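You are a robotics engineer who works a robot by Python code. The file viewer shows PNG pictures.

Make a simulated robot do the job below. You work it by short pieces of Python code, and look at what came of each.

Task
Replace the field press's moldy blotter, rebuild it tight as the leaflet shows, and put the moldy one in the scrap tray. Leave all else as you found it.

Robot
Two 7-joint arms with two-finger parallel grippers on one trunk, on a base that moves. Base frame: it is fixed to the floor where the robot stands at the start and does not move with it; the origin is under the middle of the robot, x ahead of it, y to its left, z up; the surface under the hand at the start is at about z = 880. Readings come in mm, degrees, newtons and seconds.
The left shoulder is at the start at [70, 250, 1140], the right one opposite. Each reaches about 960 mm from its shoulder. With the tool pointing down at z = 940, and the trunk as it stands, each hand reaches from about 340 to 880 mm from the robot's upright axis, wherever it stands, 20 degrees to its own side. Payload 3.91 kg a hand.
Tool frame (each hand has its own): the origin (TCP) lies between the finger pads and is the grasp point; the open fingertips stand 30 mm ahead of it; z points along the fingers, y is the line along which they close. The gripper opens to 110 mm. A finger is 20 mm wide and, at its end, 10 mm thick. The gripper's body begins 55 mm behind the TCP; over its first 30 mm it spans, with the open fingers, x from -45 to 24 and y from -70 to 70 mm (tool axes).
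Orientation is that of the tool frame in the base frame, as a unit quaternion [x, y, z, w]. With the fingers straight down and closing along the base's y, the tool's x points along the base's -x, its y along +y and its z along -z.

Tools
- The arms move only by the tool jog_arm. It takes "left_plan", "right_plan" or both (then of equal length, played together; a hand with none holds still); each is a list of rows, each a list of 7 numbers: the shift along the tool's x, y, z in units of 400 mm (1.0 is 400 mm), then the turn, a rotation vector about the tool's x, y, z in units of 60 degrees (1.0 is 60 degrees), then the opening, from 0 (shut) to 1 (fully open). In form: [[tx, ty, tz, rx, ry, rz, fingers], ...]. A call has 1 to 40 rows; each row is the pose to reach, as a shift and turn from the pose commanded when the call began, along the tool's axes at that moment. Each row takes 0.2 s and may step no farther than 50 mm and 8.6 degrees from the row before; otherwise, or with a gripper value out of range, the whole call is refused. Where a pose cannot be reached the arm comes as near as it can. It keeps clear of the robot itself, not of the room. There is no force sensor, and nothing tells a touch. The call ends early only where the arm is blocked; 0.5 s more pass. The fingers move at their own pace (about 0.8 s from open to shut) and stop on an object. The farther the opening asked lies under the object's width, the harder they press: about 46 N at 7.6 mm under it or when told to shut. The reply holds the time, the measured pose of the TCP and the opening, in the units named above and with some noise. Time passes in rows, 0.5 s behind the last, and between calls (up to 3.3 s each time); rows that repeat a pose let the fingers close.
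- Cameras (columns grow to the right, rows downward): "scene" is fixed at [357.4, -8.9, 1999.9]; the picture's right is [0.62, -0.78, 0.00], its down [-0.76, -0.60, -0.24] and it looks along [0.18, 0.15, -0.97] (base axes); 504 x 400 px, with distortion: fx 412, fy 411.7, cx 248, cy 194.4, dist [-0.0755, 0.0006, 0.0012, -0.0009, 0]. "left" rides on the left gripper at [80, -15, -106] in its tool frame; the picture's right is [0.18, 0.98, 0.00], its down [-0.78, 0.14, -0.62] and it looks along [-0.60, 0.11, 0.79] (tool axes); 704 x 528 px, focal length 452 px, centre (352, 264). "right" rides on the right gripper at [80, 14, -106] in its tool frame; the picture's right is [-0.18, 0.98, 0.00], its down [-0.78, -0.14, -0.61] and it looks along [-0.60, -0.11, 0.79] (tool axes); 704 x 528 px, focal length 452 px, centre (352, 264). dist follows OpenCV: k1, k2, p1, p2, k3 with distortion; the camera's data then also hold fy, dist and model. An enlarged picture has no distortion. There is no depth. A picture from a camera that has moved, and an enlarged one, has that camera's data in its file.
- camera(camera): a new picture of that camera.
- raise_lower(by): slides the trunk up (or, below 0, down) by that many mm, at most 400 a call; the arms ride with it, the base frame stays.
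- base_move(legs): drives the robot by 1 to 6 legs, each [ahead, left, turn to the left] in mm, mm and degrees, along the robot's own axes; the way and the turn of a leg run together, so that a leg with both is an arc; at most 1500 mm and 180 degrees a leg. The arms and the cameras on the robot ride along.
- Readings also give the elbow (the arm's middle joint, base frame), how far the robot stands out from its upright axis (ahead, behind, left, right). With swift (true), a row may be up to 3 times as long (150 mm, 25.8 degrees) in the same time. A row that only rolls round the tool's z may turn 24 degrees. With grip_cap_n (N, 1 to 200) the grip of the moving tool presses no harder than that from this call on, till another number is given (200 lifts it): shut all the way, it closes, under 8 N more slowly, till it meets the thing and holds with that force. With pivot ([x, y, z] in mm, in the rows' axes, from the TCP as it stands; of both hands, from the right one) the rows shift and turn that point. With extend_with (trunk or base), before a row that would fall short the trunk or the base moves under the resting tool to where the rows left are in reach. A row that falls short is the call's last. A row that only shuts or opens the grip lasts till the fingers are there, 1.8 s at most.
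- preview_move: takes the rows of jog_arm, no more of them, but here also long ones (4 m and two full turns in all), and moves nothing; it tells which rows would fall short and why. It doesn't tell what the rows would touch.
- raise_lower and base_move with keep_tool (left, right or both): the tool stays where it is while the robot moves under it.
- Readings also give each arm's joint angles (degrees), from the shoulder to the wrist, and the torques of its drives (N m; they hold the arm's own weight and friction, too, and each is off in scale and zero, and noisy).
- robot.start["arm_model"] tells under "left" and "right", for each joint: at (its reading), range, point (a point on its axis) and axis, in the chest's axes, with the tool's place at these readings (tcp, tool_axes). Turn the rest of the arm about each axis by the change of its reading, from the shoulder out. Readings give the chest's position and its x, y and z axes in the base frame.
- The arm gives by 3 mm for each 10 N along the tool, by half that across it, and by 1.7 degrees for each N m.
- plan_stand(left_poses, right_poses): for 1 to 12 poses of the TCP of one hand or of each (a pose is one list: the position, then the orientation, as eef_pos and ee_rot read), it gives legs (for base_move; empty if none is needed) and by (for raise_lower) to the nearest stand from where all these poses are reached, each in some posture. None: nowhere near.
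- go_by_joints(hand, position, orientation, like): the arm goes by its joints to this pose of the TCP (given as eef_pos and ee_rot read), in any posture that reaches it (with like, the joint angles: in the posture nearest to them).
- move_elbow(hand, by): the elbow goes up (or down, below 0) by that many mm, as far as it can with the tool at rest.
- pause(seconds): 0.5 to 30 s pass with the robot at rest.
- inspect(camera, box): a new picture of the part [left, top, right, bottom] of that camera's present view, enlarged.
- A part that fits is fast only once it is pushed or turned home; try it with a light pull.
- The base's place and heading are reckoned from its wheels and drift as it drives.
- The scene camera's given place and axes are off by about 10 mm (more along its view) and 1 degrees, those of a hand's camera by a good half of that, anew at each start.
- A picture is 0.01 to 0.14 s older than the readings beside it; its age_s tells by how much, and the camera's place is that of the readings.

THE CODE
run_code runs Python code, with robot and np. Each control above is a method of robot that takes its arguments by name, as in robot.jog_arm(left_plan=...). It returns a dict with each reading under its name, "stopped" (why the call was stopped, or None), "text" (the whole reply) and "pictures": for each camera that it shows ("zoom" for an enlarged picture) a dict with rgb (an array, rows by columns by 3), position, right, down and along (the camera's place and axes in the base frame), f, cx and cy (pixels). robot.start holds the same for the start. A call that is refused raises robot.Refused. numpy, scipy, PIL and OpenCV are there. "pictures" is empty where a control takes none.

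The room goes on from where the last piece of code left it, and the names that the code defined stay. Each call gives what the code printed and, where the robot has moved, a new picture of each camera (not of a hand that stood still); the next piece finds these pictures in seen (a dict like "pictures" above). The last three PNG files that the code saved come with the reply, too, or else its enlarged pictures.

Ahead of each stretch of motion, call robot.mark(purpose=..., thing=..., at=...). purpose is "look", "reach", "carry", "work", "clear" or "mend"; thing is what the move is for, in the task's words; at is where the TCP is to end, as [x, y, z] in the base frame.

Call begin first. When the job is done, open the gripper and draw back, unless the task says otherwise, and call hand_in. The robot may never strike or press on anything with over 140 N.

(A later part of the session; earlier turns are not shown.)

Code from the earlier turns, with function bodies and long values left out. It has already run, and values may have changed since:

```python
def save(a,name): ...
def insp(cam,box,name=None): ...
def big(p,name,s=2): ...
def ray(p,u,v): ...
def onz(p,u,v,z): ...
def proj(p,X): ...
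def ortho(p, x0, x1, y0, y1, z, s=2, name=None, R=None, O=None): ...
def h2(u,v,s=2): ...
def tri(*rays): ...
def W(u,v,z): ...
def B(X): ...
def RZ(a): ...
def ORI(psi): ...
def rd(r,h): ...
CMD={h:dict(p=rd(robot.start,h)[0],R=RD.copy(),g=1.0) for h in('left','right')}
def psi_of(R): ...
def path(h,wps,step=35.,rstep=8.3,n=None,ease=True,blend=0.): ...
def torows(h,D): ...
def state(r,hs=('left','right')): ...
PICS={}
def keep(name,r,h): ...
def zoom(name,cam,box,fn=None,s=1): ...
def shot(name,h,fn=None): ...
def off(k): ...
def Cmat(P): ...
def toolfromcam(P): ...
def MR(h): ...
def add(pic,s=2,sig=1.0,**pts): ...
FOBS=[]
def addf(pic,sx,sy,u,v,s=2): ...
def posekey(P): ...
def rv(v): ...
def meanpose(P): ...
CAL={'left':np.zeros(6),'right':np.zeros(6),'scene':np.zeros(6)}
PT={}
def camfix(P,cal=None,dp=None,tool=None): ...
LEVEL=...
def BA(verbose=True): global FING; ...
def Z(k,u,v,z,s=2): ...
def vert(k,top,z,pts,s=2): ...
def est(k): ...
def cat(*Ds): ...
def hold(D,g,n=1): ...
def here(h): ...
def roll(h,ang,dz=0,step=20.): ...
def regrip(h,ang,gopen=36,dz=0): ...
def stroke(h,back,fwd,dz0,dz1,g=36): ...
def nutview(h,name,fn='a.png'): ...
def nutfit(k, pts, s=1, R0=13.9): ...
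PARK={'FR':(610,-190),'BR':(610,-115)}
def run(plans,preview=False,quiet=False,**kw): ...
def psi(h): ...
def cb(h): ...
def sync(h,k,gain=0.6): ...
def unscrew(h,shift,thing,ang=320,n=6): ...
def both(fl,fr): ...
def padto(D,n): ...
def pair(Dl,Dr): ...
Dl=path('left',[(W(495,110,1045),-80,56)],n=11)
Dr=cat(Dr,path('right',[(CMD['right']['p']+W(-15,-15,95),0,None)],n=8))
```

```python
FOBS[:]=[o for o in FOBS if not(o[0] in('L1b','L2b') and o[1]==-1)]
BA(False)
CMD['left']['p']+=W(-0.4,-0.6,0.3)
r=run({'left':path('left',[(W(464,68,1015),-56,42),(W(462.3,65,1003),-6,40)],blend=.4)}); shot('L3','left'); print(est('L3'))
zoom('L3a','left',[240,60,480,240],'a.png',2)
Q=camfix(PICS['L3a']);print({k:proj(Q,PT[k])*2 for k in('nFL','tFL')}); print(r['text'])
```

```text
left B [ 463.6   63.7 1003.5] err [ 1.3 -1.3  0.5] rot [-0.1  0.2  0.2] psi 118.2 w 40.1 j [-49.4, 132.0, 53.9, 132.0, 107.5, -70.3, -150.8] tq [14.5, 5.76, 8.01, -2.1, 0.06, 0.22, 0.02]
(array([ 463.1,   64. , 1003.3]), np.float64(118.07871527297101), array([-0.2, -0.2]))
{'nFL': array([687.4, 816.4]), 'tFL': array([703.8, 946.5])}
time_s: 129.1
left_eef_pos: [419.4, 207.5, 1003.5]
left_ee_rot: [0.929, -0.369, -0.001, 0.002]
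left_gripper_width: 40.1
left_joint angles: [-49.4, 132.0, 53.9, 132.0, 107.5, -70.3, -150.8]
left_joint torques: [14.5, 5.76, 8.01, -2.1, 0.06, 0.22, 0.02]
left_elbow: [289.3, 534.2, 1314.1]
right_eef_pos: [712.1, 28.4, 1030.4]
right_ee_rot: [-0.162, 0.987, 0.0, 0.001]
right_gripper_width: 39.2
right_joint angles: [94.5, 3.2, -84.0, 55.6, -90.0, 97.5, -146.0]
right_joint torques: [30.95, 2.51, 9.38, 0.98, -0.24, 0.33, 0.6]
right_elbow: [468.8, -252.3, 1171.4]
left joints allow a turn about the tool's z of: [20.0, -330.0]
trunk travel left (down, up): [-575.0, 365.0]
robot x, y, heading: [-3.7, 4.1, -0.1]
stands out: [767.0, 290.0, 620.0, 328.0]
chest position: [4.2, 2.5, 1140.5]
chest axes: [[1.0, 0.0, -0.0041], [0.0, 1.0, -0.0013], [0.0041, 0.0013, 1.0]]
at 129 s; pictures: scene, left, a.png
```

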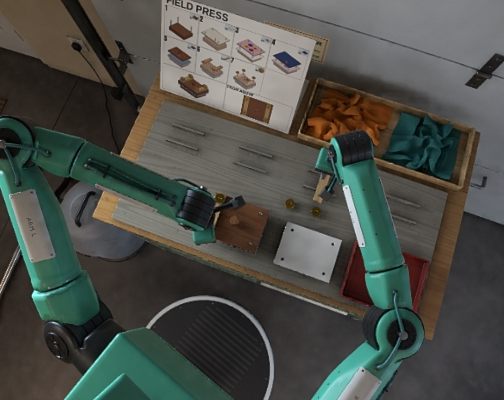

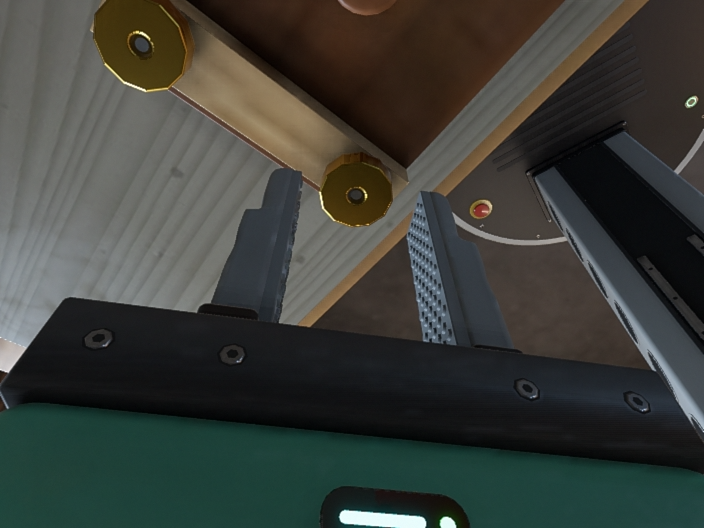

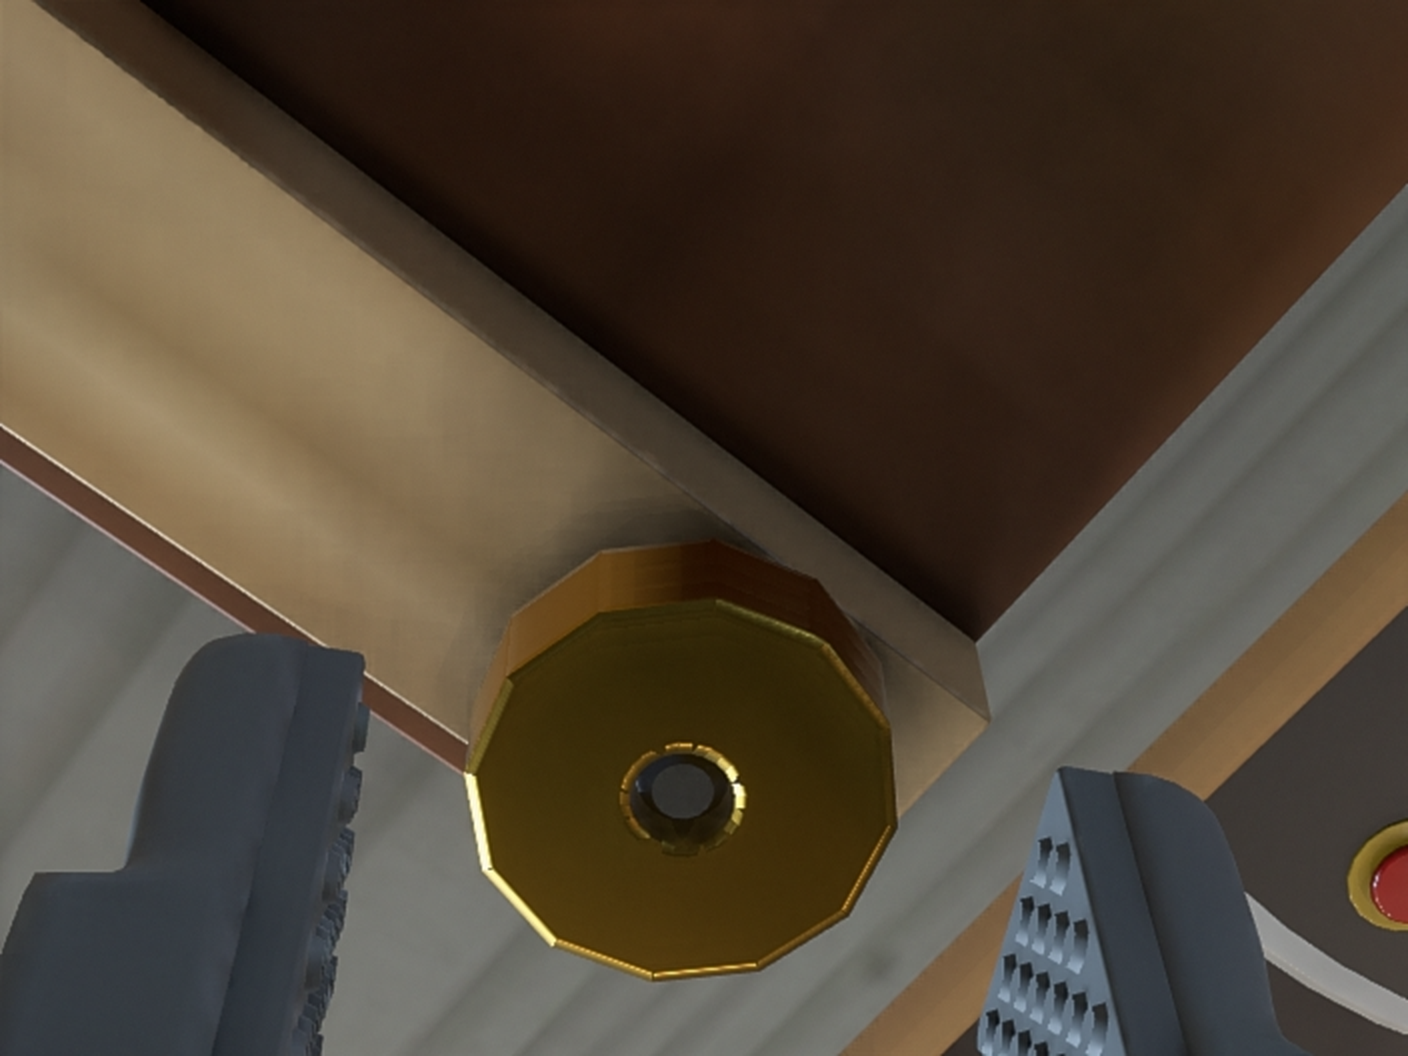

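```python
add('L3a',nFL=(683,800),sig=1.3); add('L3',s=1,nBL=(142.5,45),k5=(177,172.5),sig=.7); addf('L3a',1,-1,364,654);addf('L3a',1,1,1060,767)
BA(False)
def rel(k,u,v,z,s=2):
    Q=camfix(PICS[k]); return onz(Q,(u+.5)/s,(v+.5)/s,z)-Q['T'][0]
d=rel('L3a',683,800,966.5); print(B(d),est('L3'),CAL['left'].round(2).tolist())
def unscrew(h,shift,thing,ang=324,n=5,dpsi=0):
    c=CMD[h]
    r=run({h:hold(path(h,[(c['p']+shift,dpsi,37)],step=10),0)})
    robot.mark(purpose='work',thing=thing,at=(c['p']+[0,0,5]).tolist())
    r=run({h:roll(h,ang,dz=1.0,step=22)})
    ims=[nutview(h,'tmp')[::2,::2]]
    for i in range(n-1):
        r=run({h:stroke(h,-ang,ang,-0.3,1.2 if i<n-2 else 2.0)})
        ims.append(nutview(h,'tmp')[::2,::2])
    while len(ims)<6: ims.append(ims[-1]*0)
    save(np.concatenate([np.concatenate(ims[:3],1),np.concatenate(ims[3:6],1)],0),'b.png')
unscrew('left',np.r_[d[:2]*0.8,d[2]+19],'front left nut',dpsi=-8)
```

```text
res ('L3a', 1, -1) [2.2 0. ]
[ -0.3   0.7 -37.6] (array([ 462.9,   64.4, 1004.1]), np.float64(118.16183542817194), array([-0.2, -0.2])) [2.55, -1.64, -6.86, 0.14, -0.39, 0.14]
left B [462.8  64.4 985.5] err [ 0.8 -1.2  1.1] rot [-0.2  0.1  0.1] psi 110.1 w 25.2 j [-52.2, 132.0, 53.9, 132.5, 104.4, -69.3, -157.5] tq [15.06, 5.22, 7.72, -1.28, 0.01, 0.16, 0.0]
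left B [463.8  64.9 986.9] err [ 1.7 -0.6  1.5] rot [0.  0.2 0.3] psi 74.3 w 25.0 j [-41.4, 139.1, 40.8, 132.3, 110.2, -59.1, 162.8] tq [15.16, 5.45, 7.23, -1.81, 0.43, 0.25, -0.11]
left B [463.2  64.9 987.1] err [ 1.1 -0.7  0.8] rot [-0.2  0.3  0.1] psi 74.1 w 25.0 j [-41.6, 138.5, 41.3, 132.3, 110.1, -59.6, 162.6] tq [15.55, 5.26, 6.87, -2.81, -0.03, 0.14, -0.02]
left B [463.   65.2 986.6] err [ 0.9 -0.3 -0.6] rot [-0.2  0.   0.3] psi 74.3 w 25.0 j [-41.9, 138.1, 41.9, 132.3, 109.9, -60.1, 162.9] tq [15.6, 5.4, 6.65, -2.53, -0.09, 0.1, 0.01]
left B [463.   65.6 987.1] err [ 1.  0. -1.] rot [0.  0.  0.3] psi 74.3 w 25.0 j [-39.4, 140.5, 38.6, 132.2, 111.9, -57.2, 161.5] tq [15.75, 5.49, 6.59, -3.01, -0.18, 0.16, -0.01]
left B [463.3  64.  989.1] err [ 1.2 -1.5 -0.7] rot [0.1 0.2 0.1] psi 74.1 w 25.0 j [-41.1, 138.7, 41.3, 132.3, 110.7, -59.8, 162.4] tq [15.27, 5.55, 6.93, -2.1, -0.02, 0.16, -0.04]
at 166 s; pictures: scene, left, a.png, b.png
```

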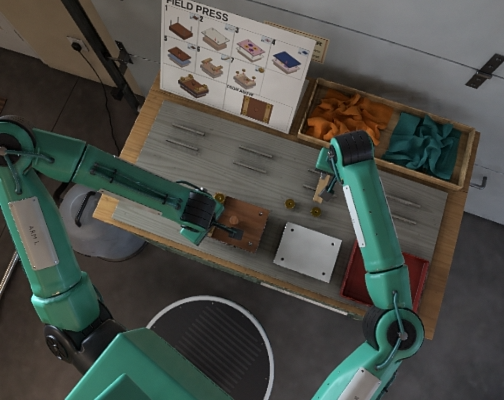

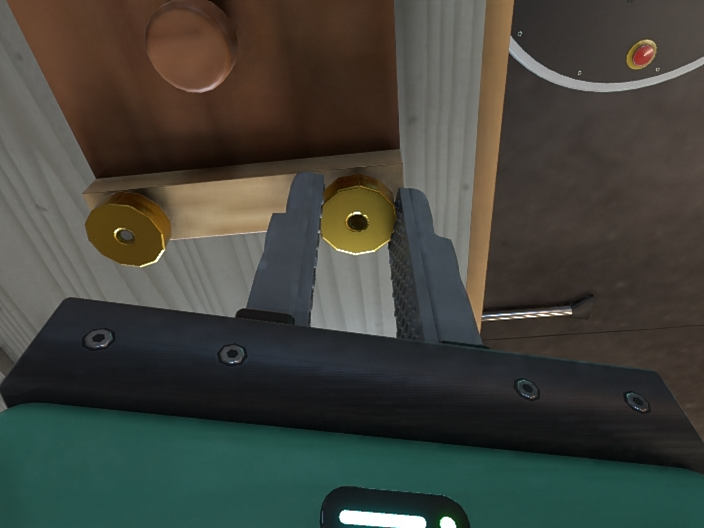

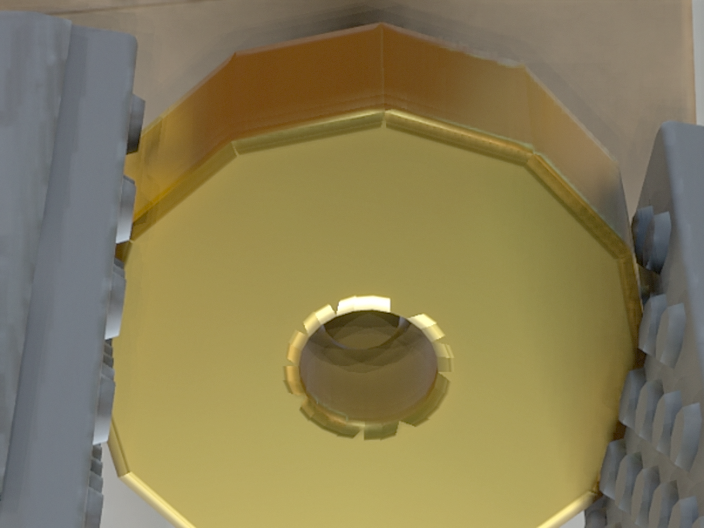

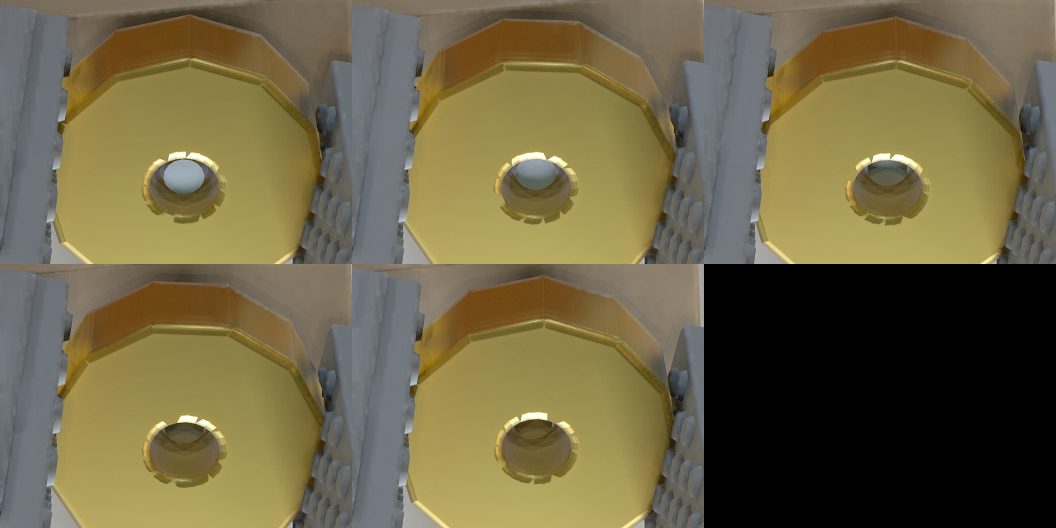

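```python
r=run({'left':stroke('left',-324,315,-1.0,2.0)})
nutview('left','tmp','b.png')
r=run({'left':path('left',[(CMD['left']['p']+[0,0,3],0,None)],step=3)})
nutview('left','L4z');
```

```text
left B [462.5  64.2 990.7] err [ 0.4 -1.4 -0.1] rot [ 0.  -0.1  0.2] psi 65.2 w 24.7 j [-42.2, 137.7, 42.8, 132.4, 109.7, -61.1, 154.3] tq [14.64, 4.83, 7.68, -2.7, 0.05, -0.01, 0.03]
left B [463.5  65.1 994.3] err [ 1.4 -0.4  0.5] rot [-0.1 -0.   0. ] psi 65.0 w 24.7 j [-41.9, 137.5, 43.0, 132.3, 110.3, -61.4, 153.7] tq [15.11, 5.78, 7.72, -2.19, 0.1, 0.09, -0.03]
at 175 s; pictures: scene, left, b.png, a.png
```

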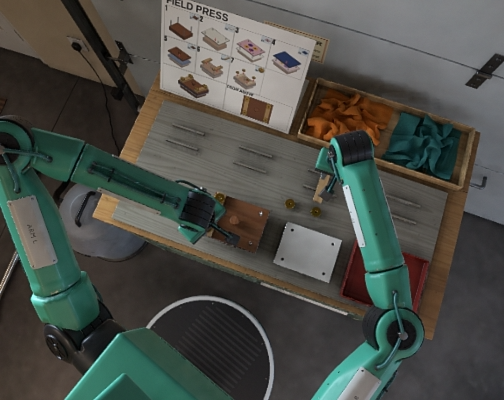

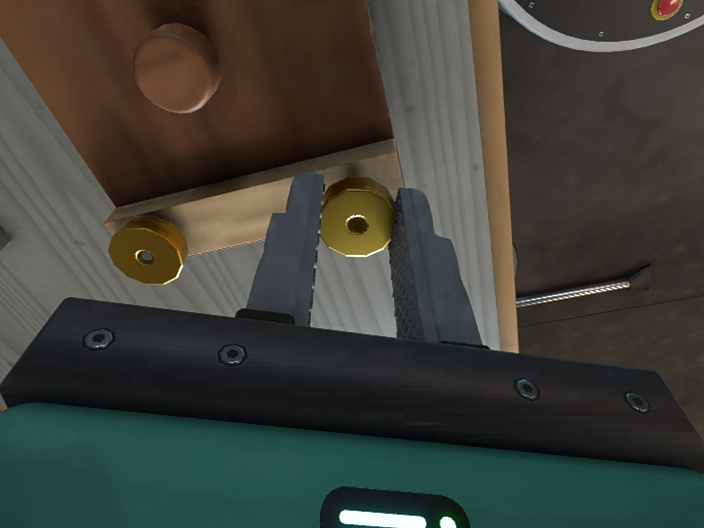

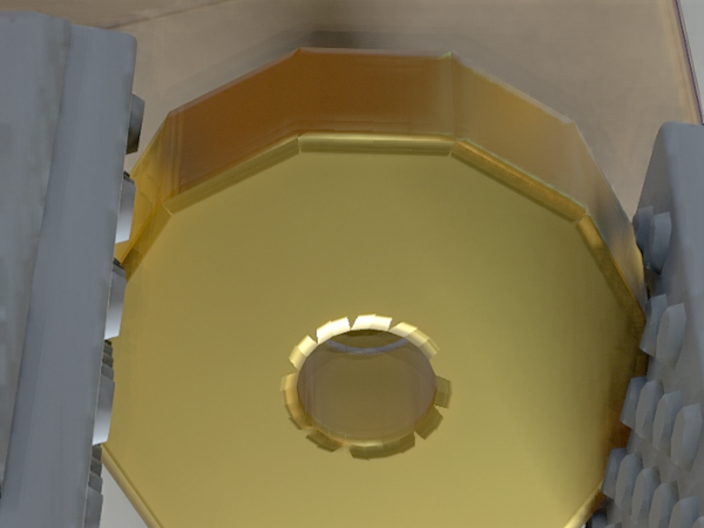

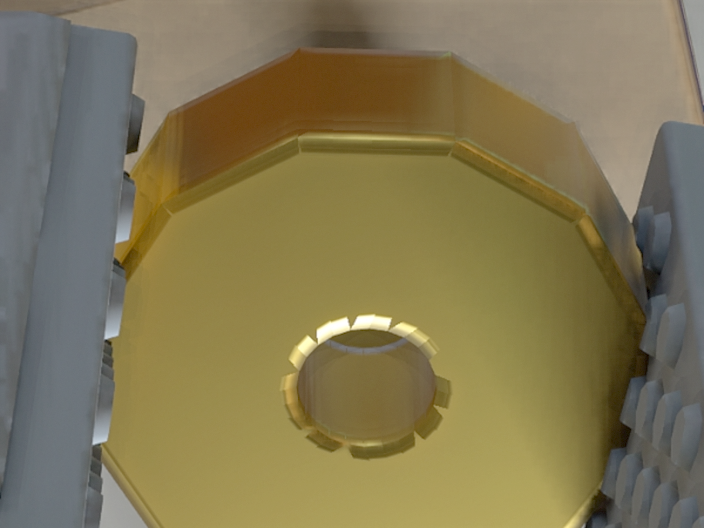

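```python
x=nutfit('L4z',[(300,131),(455,134),(588,208),(165,201),(104,446),(650,325)]);print(x)
PARK['FL']=(475,185);PARK['BL']=(550,185)
def parknut(h,key,thing,ztcp,dps):
    robot.mark(purpose='carry',thing=thing,at=W(*PARK[key],ztcp).tolist())
    c=cb(h); t=np.array(PARK[key]); m=t+(c[:2]-t)*0.06
    D=path(h,[(W(c[0],c[1],1014),0,None),(W(*m,998),dps*.85,None),(W(*t,965),dps*.15,None),(W(*t,ztcp+5),0,None)],step=26,blend=0.5)
    D=cat(D,[np.r_[W(*t,ztcp+2),dps,0]],[np.r_[W(*t,ztcp),dps,0]])
    return hold(D,40)
r=run({'left':parknut('left','FL','front left nut',921.8,-50)}); shot('L5','left'); print(est('L5'))
zoom('L5a','left',[240,120,480,300],'a.png',1);
```

```text
[-1.2  0.2 19.6]
left B [476.4 182.9 921.5] err [ 1.4 -2.1 -0.3] rot [ 0.1  0.2 -0. ] psi 15.0 w 39.9 j [-43.7, 113.4, 32.7, 135.7, 92.5, -69.0, 93.5] tq [11.49, 9.04, 8.05, -0.03, 0.14, 0.11, -0.03]
(array([476. , 183.8, 921.7]), np.float64(14.970837473476841), array([-0.3,  0.1]))
at 178 s; pictures: scene, left, a.png
```

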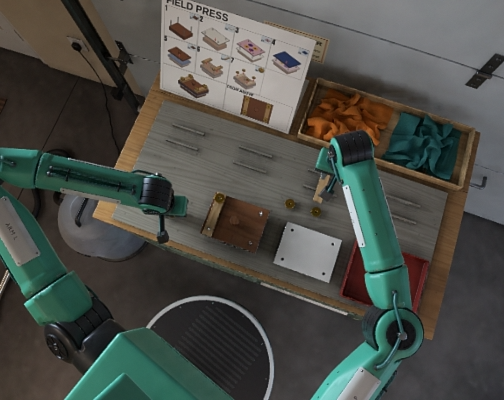

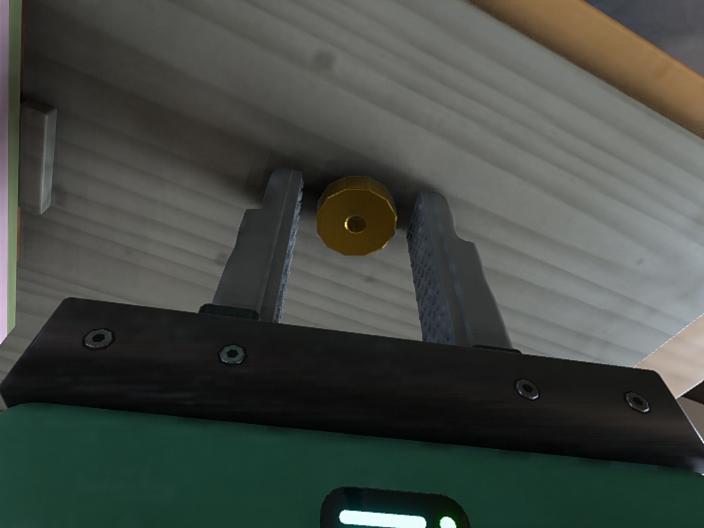

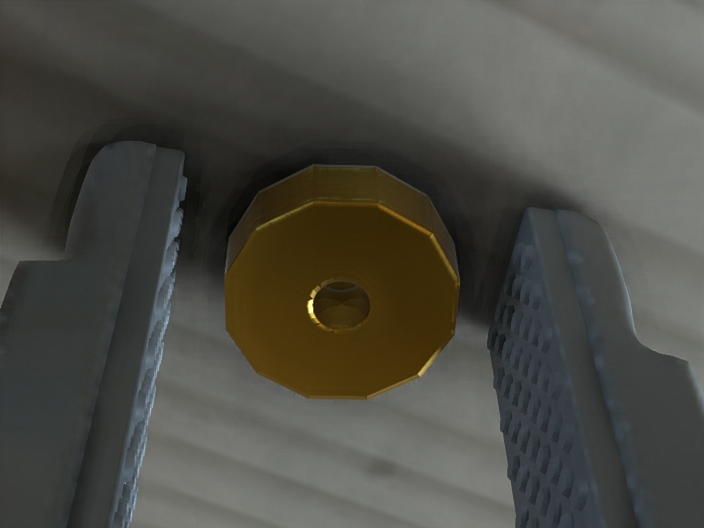

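```python
PARK['FL']=tuple(Z('L5',355.5,223.5,905,1)[:2]); print(PARK)
CMD['left']['p']+=W(1.0,-1.0,0)
robot.mark(purpose='reach',thing='back left nut',at=W(546.6,65.1,985).tolist())
c=cb('left')
D=path('left',[(W(c[0],c[1],965),0,None),(W(490,160,1015),-55,None),(W(544,69,1015),-179,None),(W(546.6,65.1,1003),-18,None)],step=35,rstep=20,blend=0.4)
r=run({'left':D},swift=True); shot('L6','left'); print(est('L6'))
zoom('L6a','left',[240,60,480,240],'a.png',2)
Q=camfix(PICS['L6a']);print({k:proj(Q,PT[k])*2 for k in('nBL','tBL')})
```

```text
{'FR': (612.0, -190.6), 'BR': (np.float64(609.5938985668386), np.float64(-114.85975370851628)), 'FL': (np.float64(475.80236962853087), np.float64(183.07655247607752)), 'BL': (550, 185)}
left B [ 547.3   65.7 1005.1] err [0.7 0.6 2.1] rot [ 0.2 -0.1 -0. ] psi 123.0 w 39.9 j [-55.5, 131.3, 57.1, 118.9, 106.7, -75.0, -157.1] tq [17.22, 5.13, 8.79, -2.23, 0.02, 0.18, -0.01]
(array([ 547.5,   65.9, 1004.8]), np.float64(122.8032984497753), array([0.1, 0.2]))
{'nBL': array([711.5, 780.8]), 'tBL': array([345.2, 630.8])}
at 181 s; pictures: scene, left, a.png
```

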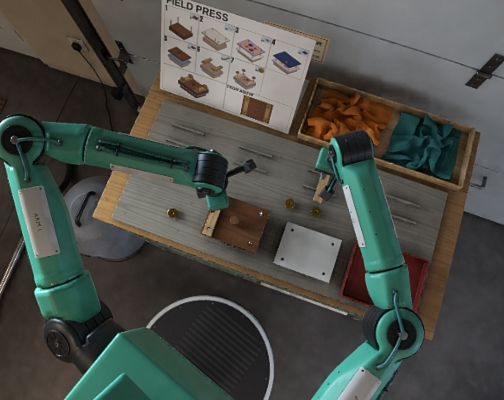

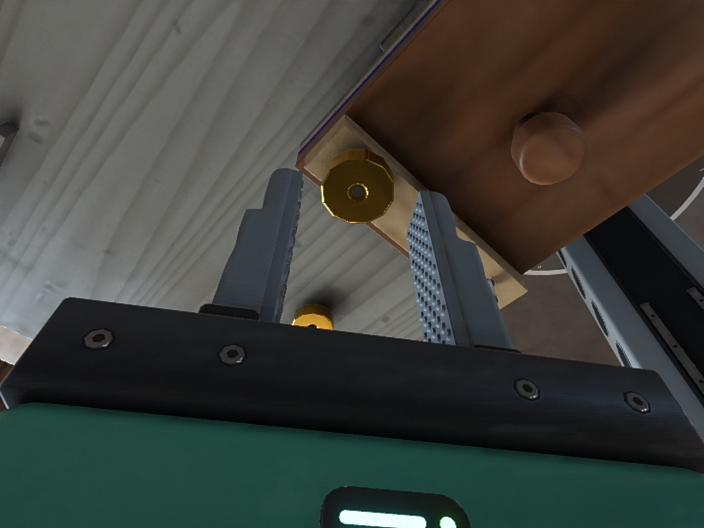

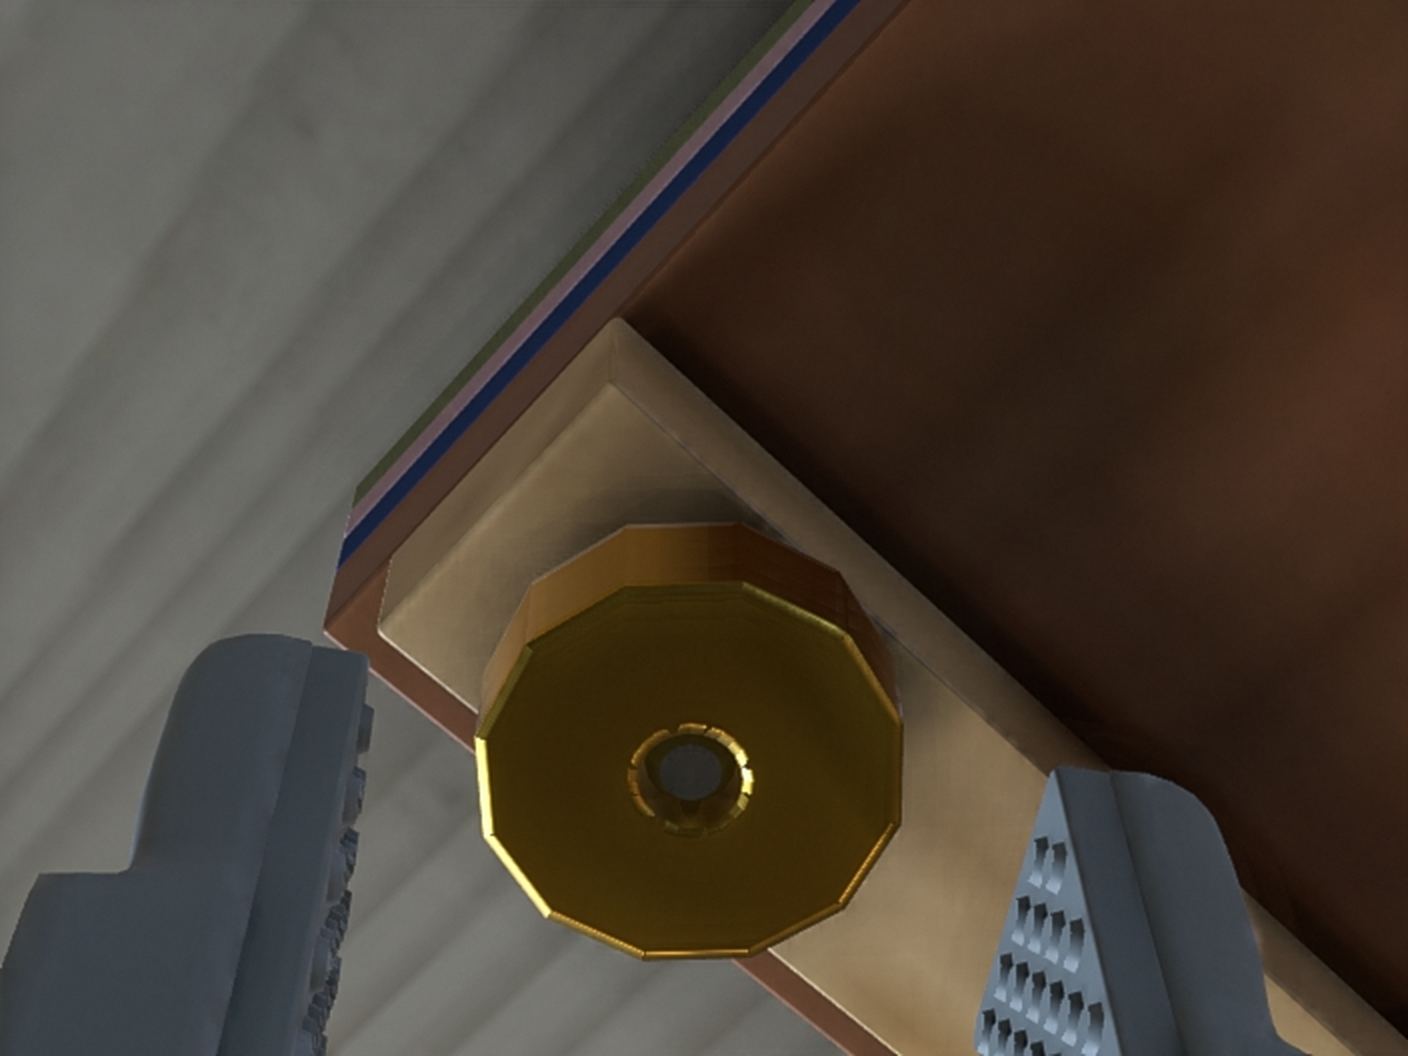

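```python
d=rel('L6a',691,780,966.5); print(B(d))
unscrew('left',np.r_[d[:2],d[2]+19.2],'back left nut',ang=315,n=6,dpsi=-2)
r=run({'left':path('left',[(CMD['left']['p']+[0,0,3],0,None)],step=3)})
nutview('left','L7z');
```

```text
[  0.2  -0.3 -38.3]
left B [546.6  66.2 983.7] err [-0.1  1.3 -0.2] rot [0.1 0.2 0. ] psi 121.0 w 26.0 j [-56.1, 131.9, 54.6, 119.1, 105.5, -72.2, -158.8] tq [17.51, 5.22, 8.78, -1.94, -0.05, 0.04, -0.01]
left B [547.4  66.1 985. ] err [0.6 1.3 0.1] rot [-0.1  0.2  0.3] psi 76.3 w 24.8 j [-44.6, 139.6, 38.9, 119.1, 113.4, -60.6, 152.1] tq [17.87, 5.71, 7.71, -3.24, -0.24, 0.17, -0.03]
left B [546.2  66.  986. ] err [-0.6  1.2  0.2] rot [ 0.  0. -0.] psi 76.0 w 24.8 j [-44.6, 139.5, 39.1, 119.4, 113.2, -60.8, 152.1] tq [17.36, 5.61, 7.94, -2.02, 0.32, 0.28, -0.04]
left B [546.5  65.6 986.6] err [-0.3  0.8 -0.1] rot [-0.1  0.1  0.3] psi 76.3 w 24.8 j [-44.5, 139.6, 39.2, 119.3, 113.4, -61.0, 152.2] tq [18.98, 5.97, 8.67, -2.52, 0.31, 0.26, -0.02]
left B [546.2  65.5 987.6] err [-0.6  0.6  0. ] rot [ 0.2 -0.   0.1] psi 76.1 w 24.8 j [-44.8, 139.2, 39.9, 119.3, 113.1, -61.8, 152.5] tq [19.28, 5.6, 9.32, -3.33, 0.35, 0.16, -0.07]
left B [545.7  64.2 990. ] err [-1.1 -0.7  1.5] rot [-0.1  0.2  0.3] psi 76.3 w 24.8 j [-44.7, 139.0, 40.1, 119.2, 113.4, -61.9, 152.3] tq [17.28, 5.44, 8.35, -2.34, 0.18, 0.26, -0.08]
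left B [545.5  64.6 990.5] err [-1.3 -0.3  0.3] rot [0.3 0.2 0.1] psi 76.1 w 24.8 j [-45.0, 139.0, 40.5, 119.2, 113.1, -62.4, 152.3] tq [17.93, 6.02, 8.66, -2.61, 0.13, 0.68, -0.01]
left B [547.6  63.7 995.4] err [ 0.8 -1.1  2.2] rot [-0.3 -0.  -0. ] psi 76.0 w 24.8 j [-44.6, 138.6, 40.6, 119.2, 113.4, -62.4, 152.0] tq [17.61, 5.05, 8.32, -2.46, 0.09, 0.15, -0.02]
at 227 s; pictures: scene, left, b.png, a.png
```

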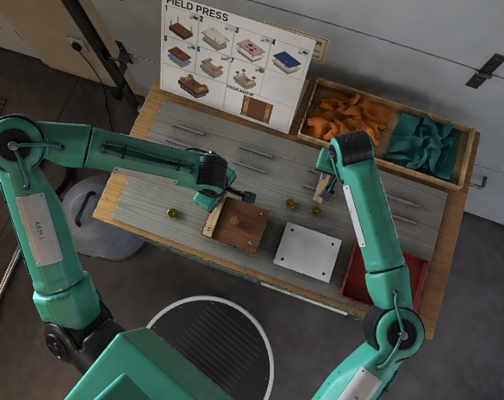

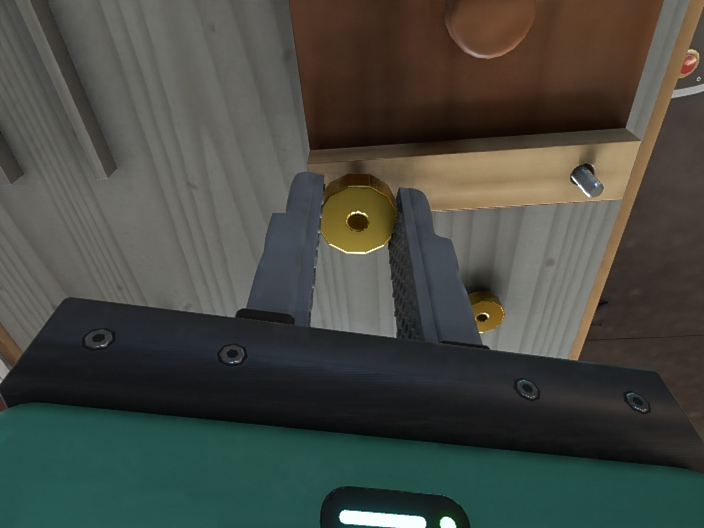

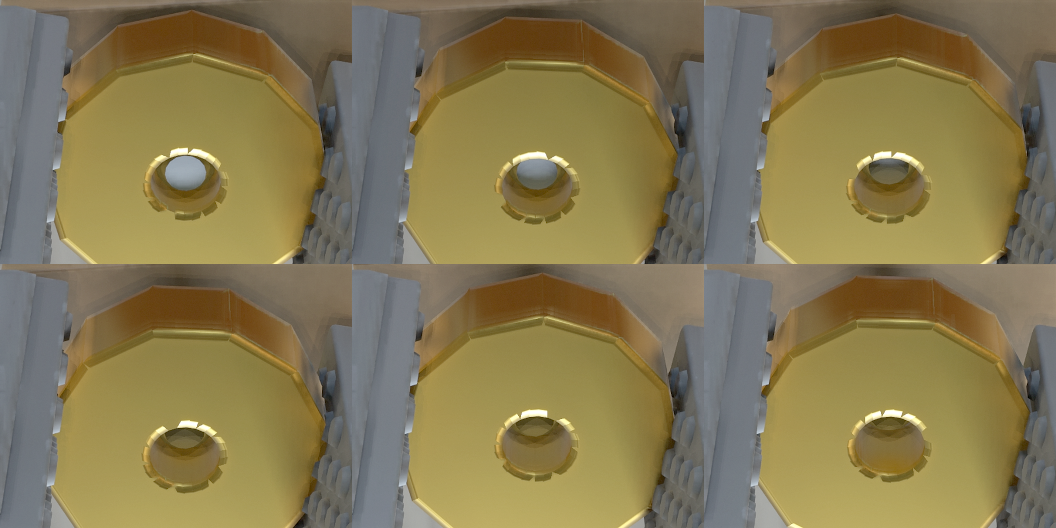

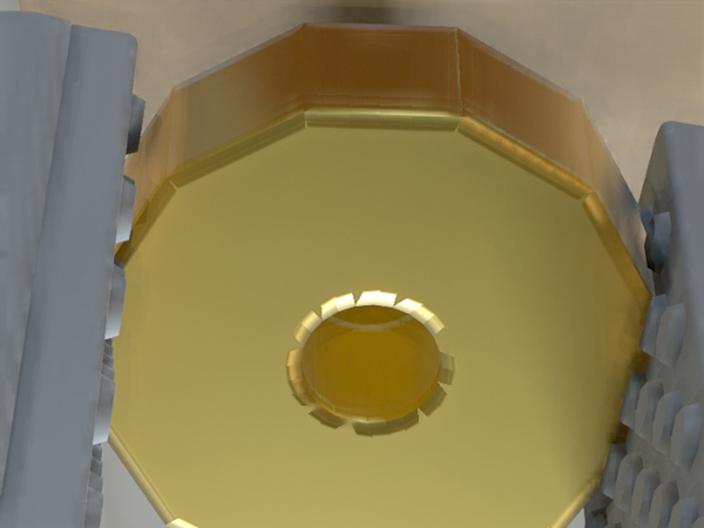

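```python
r=run({'left':parknut('left','BL','back left nut',922.3,-psi('left'))}); shot('L8','left','a.png'); print(est('L8'))
robot.mark(purpose='reach',thing='left bar',at=W(504.4,65,972.5).tolist())
c=cb('left')
D=path('left',[(W(c[0],c[1],975),0,None),(W(540,160,1012),0,None),(W(507,72,1012),0,None),(W(504.4,65,992),0,None)],step=32,blend=0.4)
r=run({'left':D}); shot('L9','left'); print(est('L9'))
```

```text
left B [549.1 184.  922.8] err [-0.9 -1.   0.5] rot [0.  0.  0.1] psi 0.1 w 40.0 j [-49.2, 116.9, 36.9, 123.5, 96.3, -67.9, 69.6] tq [14.44, 8.23, 8.79, -0.75, 0.12, 0.03, -0.02]
(array([548.7, 184.8, 922.9]), np.float64(0.04333376081411444), array([0. , 0.1]))
left B [502.8  65.3 992. ] err [-1.6  0.3  0. ] rot [ 0.1 -0.   0.1] psi 0.1 w 40.0 j [-47.7, 134.8, 47.2, 126.2, 108.4, -66.3, 84.8] tq [16.14, 5.72, 8.22, -2.05, 0.14, 0.16, 0.01]
(array([503. ,  65.6, 991.4]), np.float64(0.07289555513803592), array([0. , 0.1]))
at 232 s; pictures: scene, left, a.png
```

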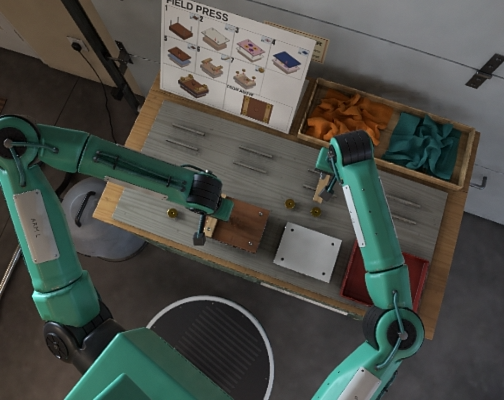

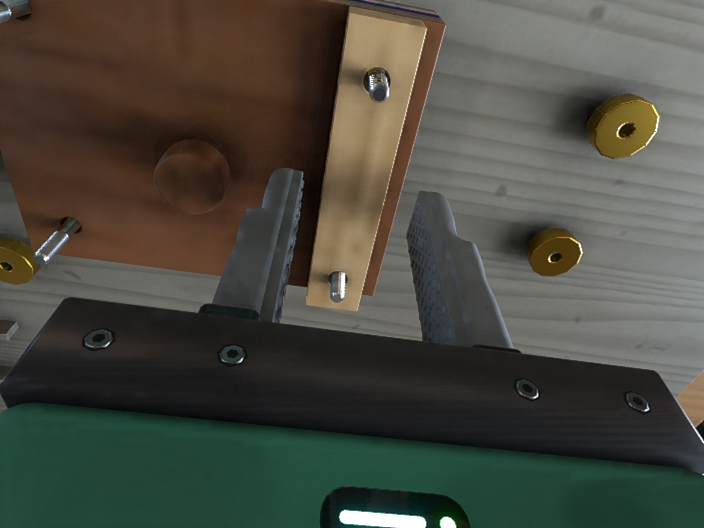

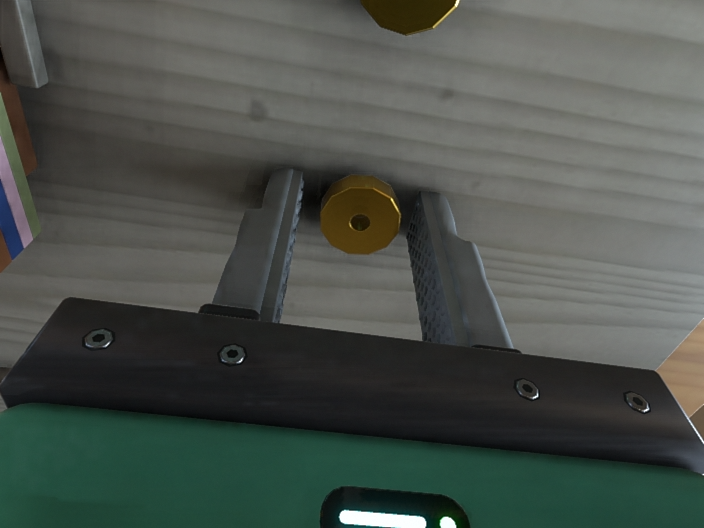

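```python
PARK['BL']=tuple(Z('L9',554,258,905,1)[:2]); print(PARK['BL'],Z('L8',359.5,222.5,905,1),Z('L9',626,130,905,1))
print('studs',Z('L9',380.5,93,965.5,1),Z('L9',335.5,298,965.5,1),'holes',Z('L9',376.5,81,952,1),Z('L9',338,280,952,1))
r=run({'left':hold(path('left',[(CMD['left']['p']+W(1.0,-0.4,-19.3),0,36)],step=10),0)}); shot('L10','left','a.png'); print(est('L10'))
robot.mark(purpose='carry',thing='left bar',at=W(699.5,238,935.5).tolist())
r=run({'left':path('left',[(CMD['left']['p']+[0,0,36],0,None)],step=12)}); shot('L11','left'); print(est('L11'))
```

```text
(np.float64(549.5212052927117), np.float64(185.2697143394613)) [548.4 185.6 905. ] [475.7 184.8 905. ]
studs [461.5  65.  965.5] [545.8  64.6 965.5] holes [462.   64.5 952. ] [547.3  65.5 952. ]
left B [504.1  64.7 973.6] err [-1.3  0.1  0.9] rot [-0.1  0.1  0.1] psi 0.1 w 23.1 j [-49.5, 135.3, 46.0, 126.2, 106.4, -64.3, 85.3] tq [16.58, 4.96, 7.78, -1.72, 0.11, 0.04, 0.0]
(array([504.1,  64.5, 973.2]), np.float64(0.03740413331889769), array([-0.1, -0.1]))
left B [ 504.    65.6 1010.2] err [-1.4  1.   1.5] rot [-0.1  0.1  0.1] psi 0.1 w 23.1 j [-46.0, 134.3, 48.6, 125.4, 111.0, -68.5, 83.3] tq [15.73, 6.24, 8.15, -2.89, 0.11, 0.1, -0.03]
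(array([ 504.2,   64.6, 1010. ]), np.float64(0.07490313266234239), array([-0.2, -0.1]))
at 235 s; pictures: scene, left, a.png
```

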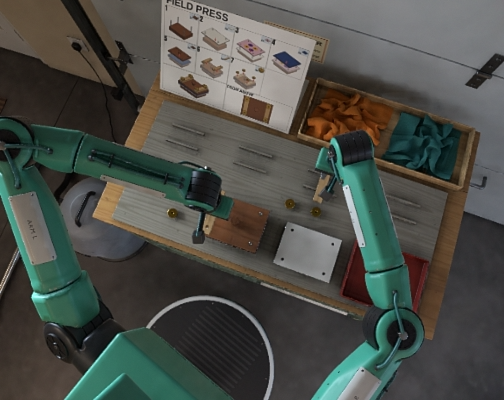

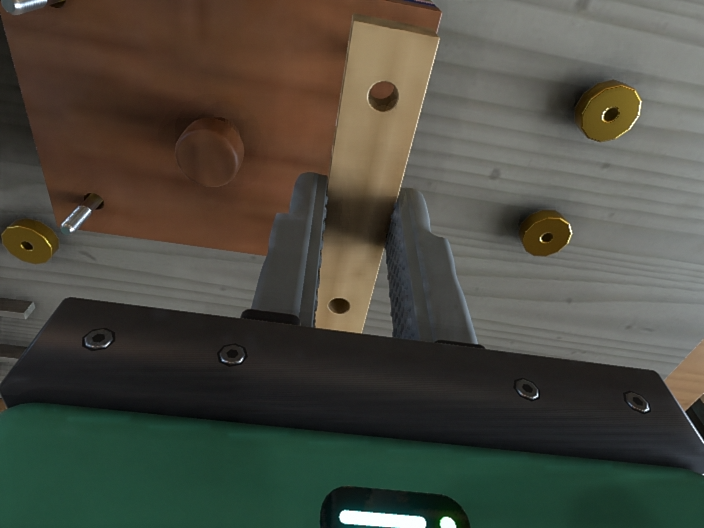

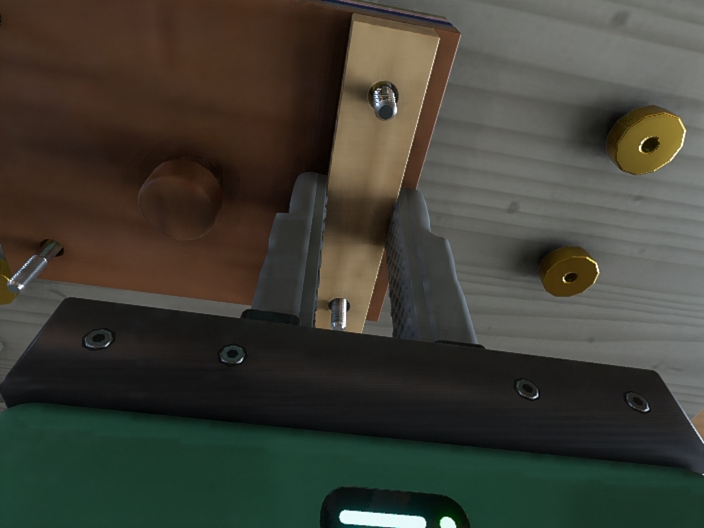

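```python
CMD['left']['p']+=W(-0.8,0.2,0.8)
Dl=path('left',[(W(690,229,1003),0,None),(W(699.5,238,972),0,None),(W(699.5,238,942),0,None)],step=30,blend=0.5)
Dl=cat(Dl,[np.r_[W(699.5,238,938),0,0]],[np.r_[W(699.5,238,935.8),0,0]])
Dr=path('right',[(W(510,0,1018),0,44),(W(504.2,7,1002),0,44)],n=len(Dl),blend=.4)
r=run(pair(hold(Dl,40),Dr)); shot('R24','right'); print(est('R24')); shot('L12','left'); print(est('L12'))
zoom('R24a','right',[230,60,470,240],'a.png',2);
```

```text
left B [701.7 236.2 936. ] err [ 2.2 -1.8  0.2] rot [-0.1  0.2  0.1] psi 0.1 w 39.8 j [-54.6, 123.3, 37.7, 94.7, 108.2, -68.1, 44.3] tq [18.82, 8.33, 9.48, -1.94, 0.11, 0.02, -0.01]
right B [ 504.7    8.6 1002.2] err [0.5 1.6 0.2] rot [ 0.1 -0.1 -0.2] psi 0.0 w 43.8 j [92.2, -3.7, -84.3, 88.7, -88.3, 95.4, -106.0] tq [24.9, 1.37, 11.12, 0.6, -0.18, 0.28, 0.57]
(array([ 504.6,    7.9, 1002.3]), np.float64(0.08095403896297881), array([0.2, 0.1]))
(array([701.9, 236.9, 935.8]), np.float64(-0.035807423448517284), array([-0.2, -0. ]))
at 239 s; pictures: scene, right, left, a.png
```

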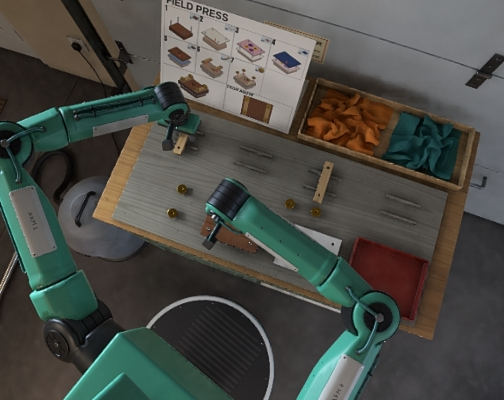

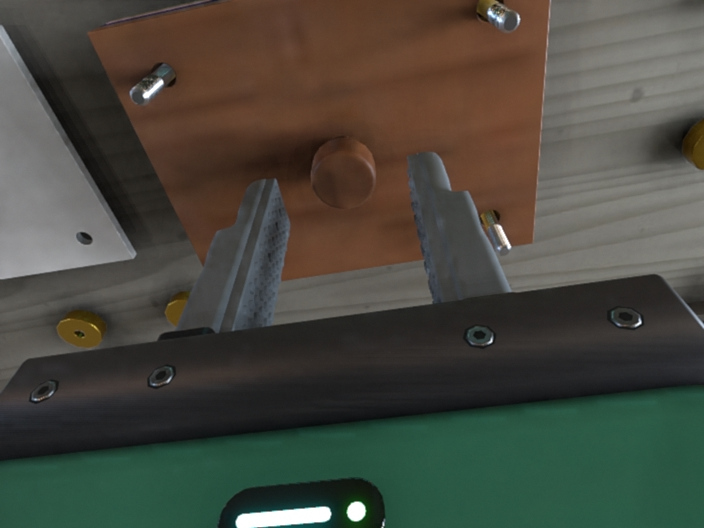

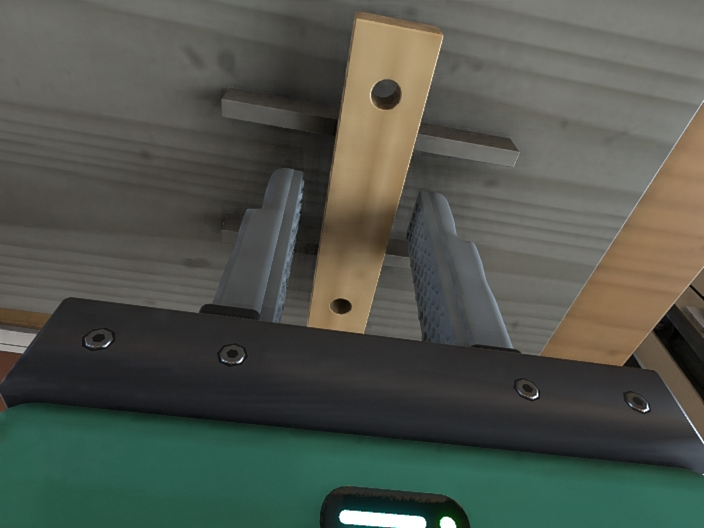

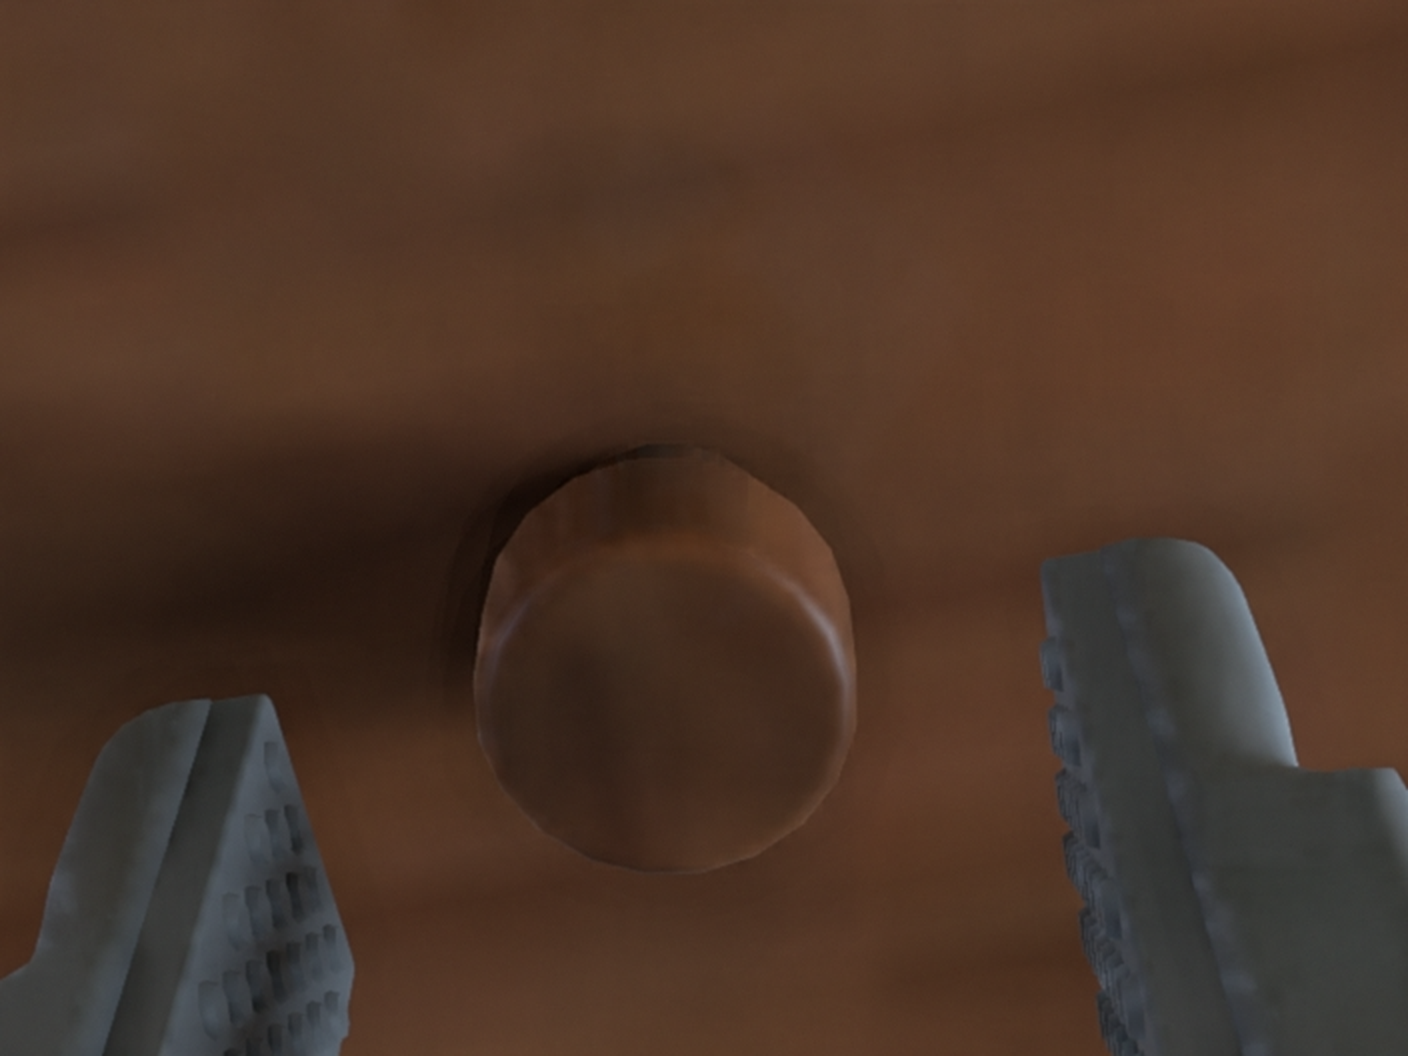

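```python
print('barL',Z('L12',386,94,914.5,1),Z('L12',341,306,914.5,1)); BARL=(701.5,237.5)
print('rails',Z('R0',262,283,902.5,1),Z('R0',179,319,902.5,1))
print('knob',Z('R24a',666,708,963.6),'holes',Z('R24',164,75,940,1),Z('R24',487,10,940,1),Z('R24',489.5,218,940,1),'studs',Z('R24',136.5,97,965.5,1),Z('R24',511.5,21.5,965.5,1),Z('R24',505,249,965.5,1))
robot.mark(purpose='reach',thing='top board',at=W(504.2,7,975).tolist())
r=run({'right':hold(path('right',[(CMD['right']['p']+W(-0.3,-0.9,-27),0,38)],step=12),0)}); shot('R25','right','a.png'); print(est('R25'))
robot.mark(purpose='carry',thing='top board',at=W(699.5,-395,947.5).tolist())
r=run({'right':path('right',[(CMD['right']['p']+[0,0,50],0,None)],step=12)}); shot('R26','right'); print(est('R26'))
```

```text
barL [659.  237.5 914.5] [744.1 238.1 914.5]
rails [ 675.7 -361.8  902.5] [ 674.1 -462.5  902.5]
knob [504.5   7.  963.6] holes [462.9 -51.6 940. ] [462.8  64.3 940. ] [546.9  65.7 940. ] studs [462.6 -52.1 965.5] [462.1  65.3 965.5] [545.6  65.6 965.5]
right B [506.    6.4 975.7] err [2.1 0.3 0.7] rot [ 0.1  0.1 -0.1] psi 0.1 w 22.3 j [90.2, -3.5, -86.2, 88.9, -90.0, 93.7, -106.2] tq [24.94, 1.38, 10.99, 0.76, -0.22, 0.39, 0.62]
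(array([505.4,   6.2, 975.5]), np.float64(0.215665046444375), array([-0.1,  0.1]))
right B [ 503.2    6.4 1024.8] err [-0.7  0.3 -0.2] rot [ 0.   0.1 -0.1] psi 0.1 w 22.3 j [94.0, -3.8, -82.7, 88.1, -86.4, 97.0, -106.2] tq [25.13, 1.94, 11.34, 0.4, -0.16, 0.39, 0.62]
(array([ 503.4,    6. , 1024.9]), np.float64(0.17388790712047708), array([-0.1, -0. ]))
at 242 s; pictures: scene, right, a.png
```

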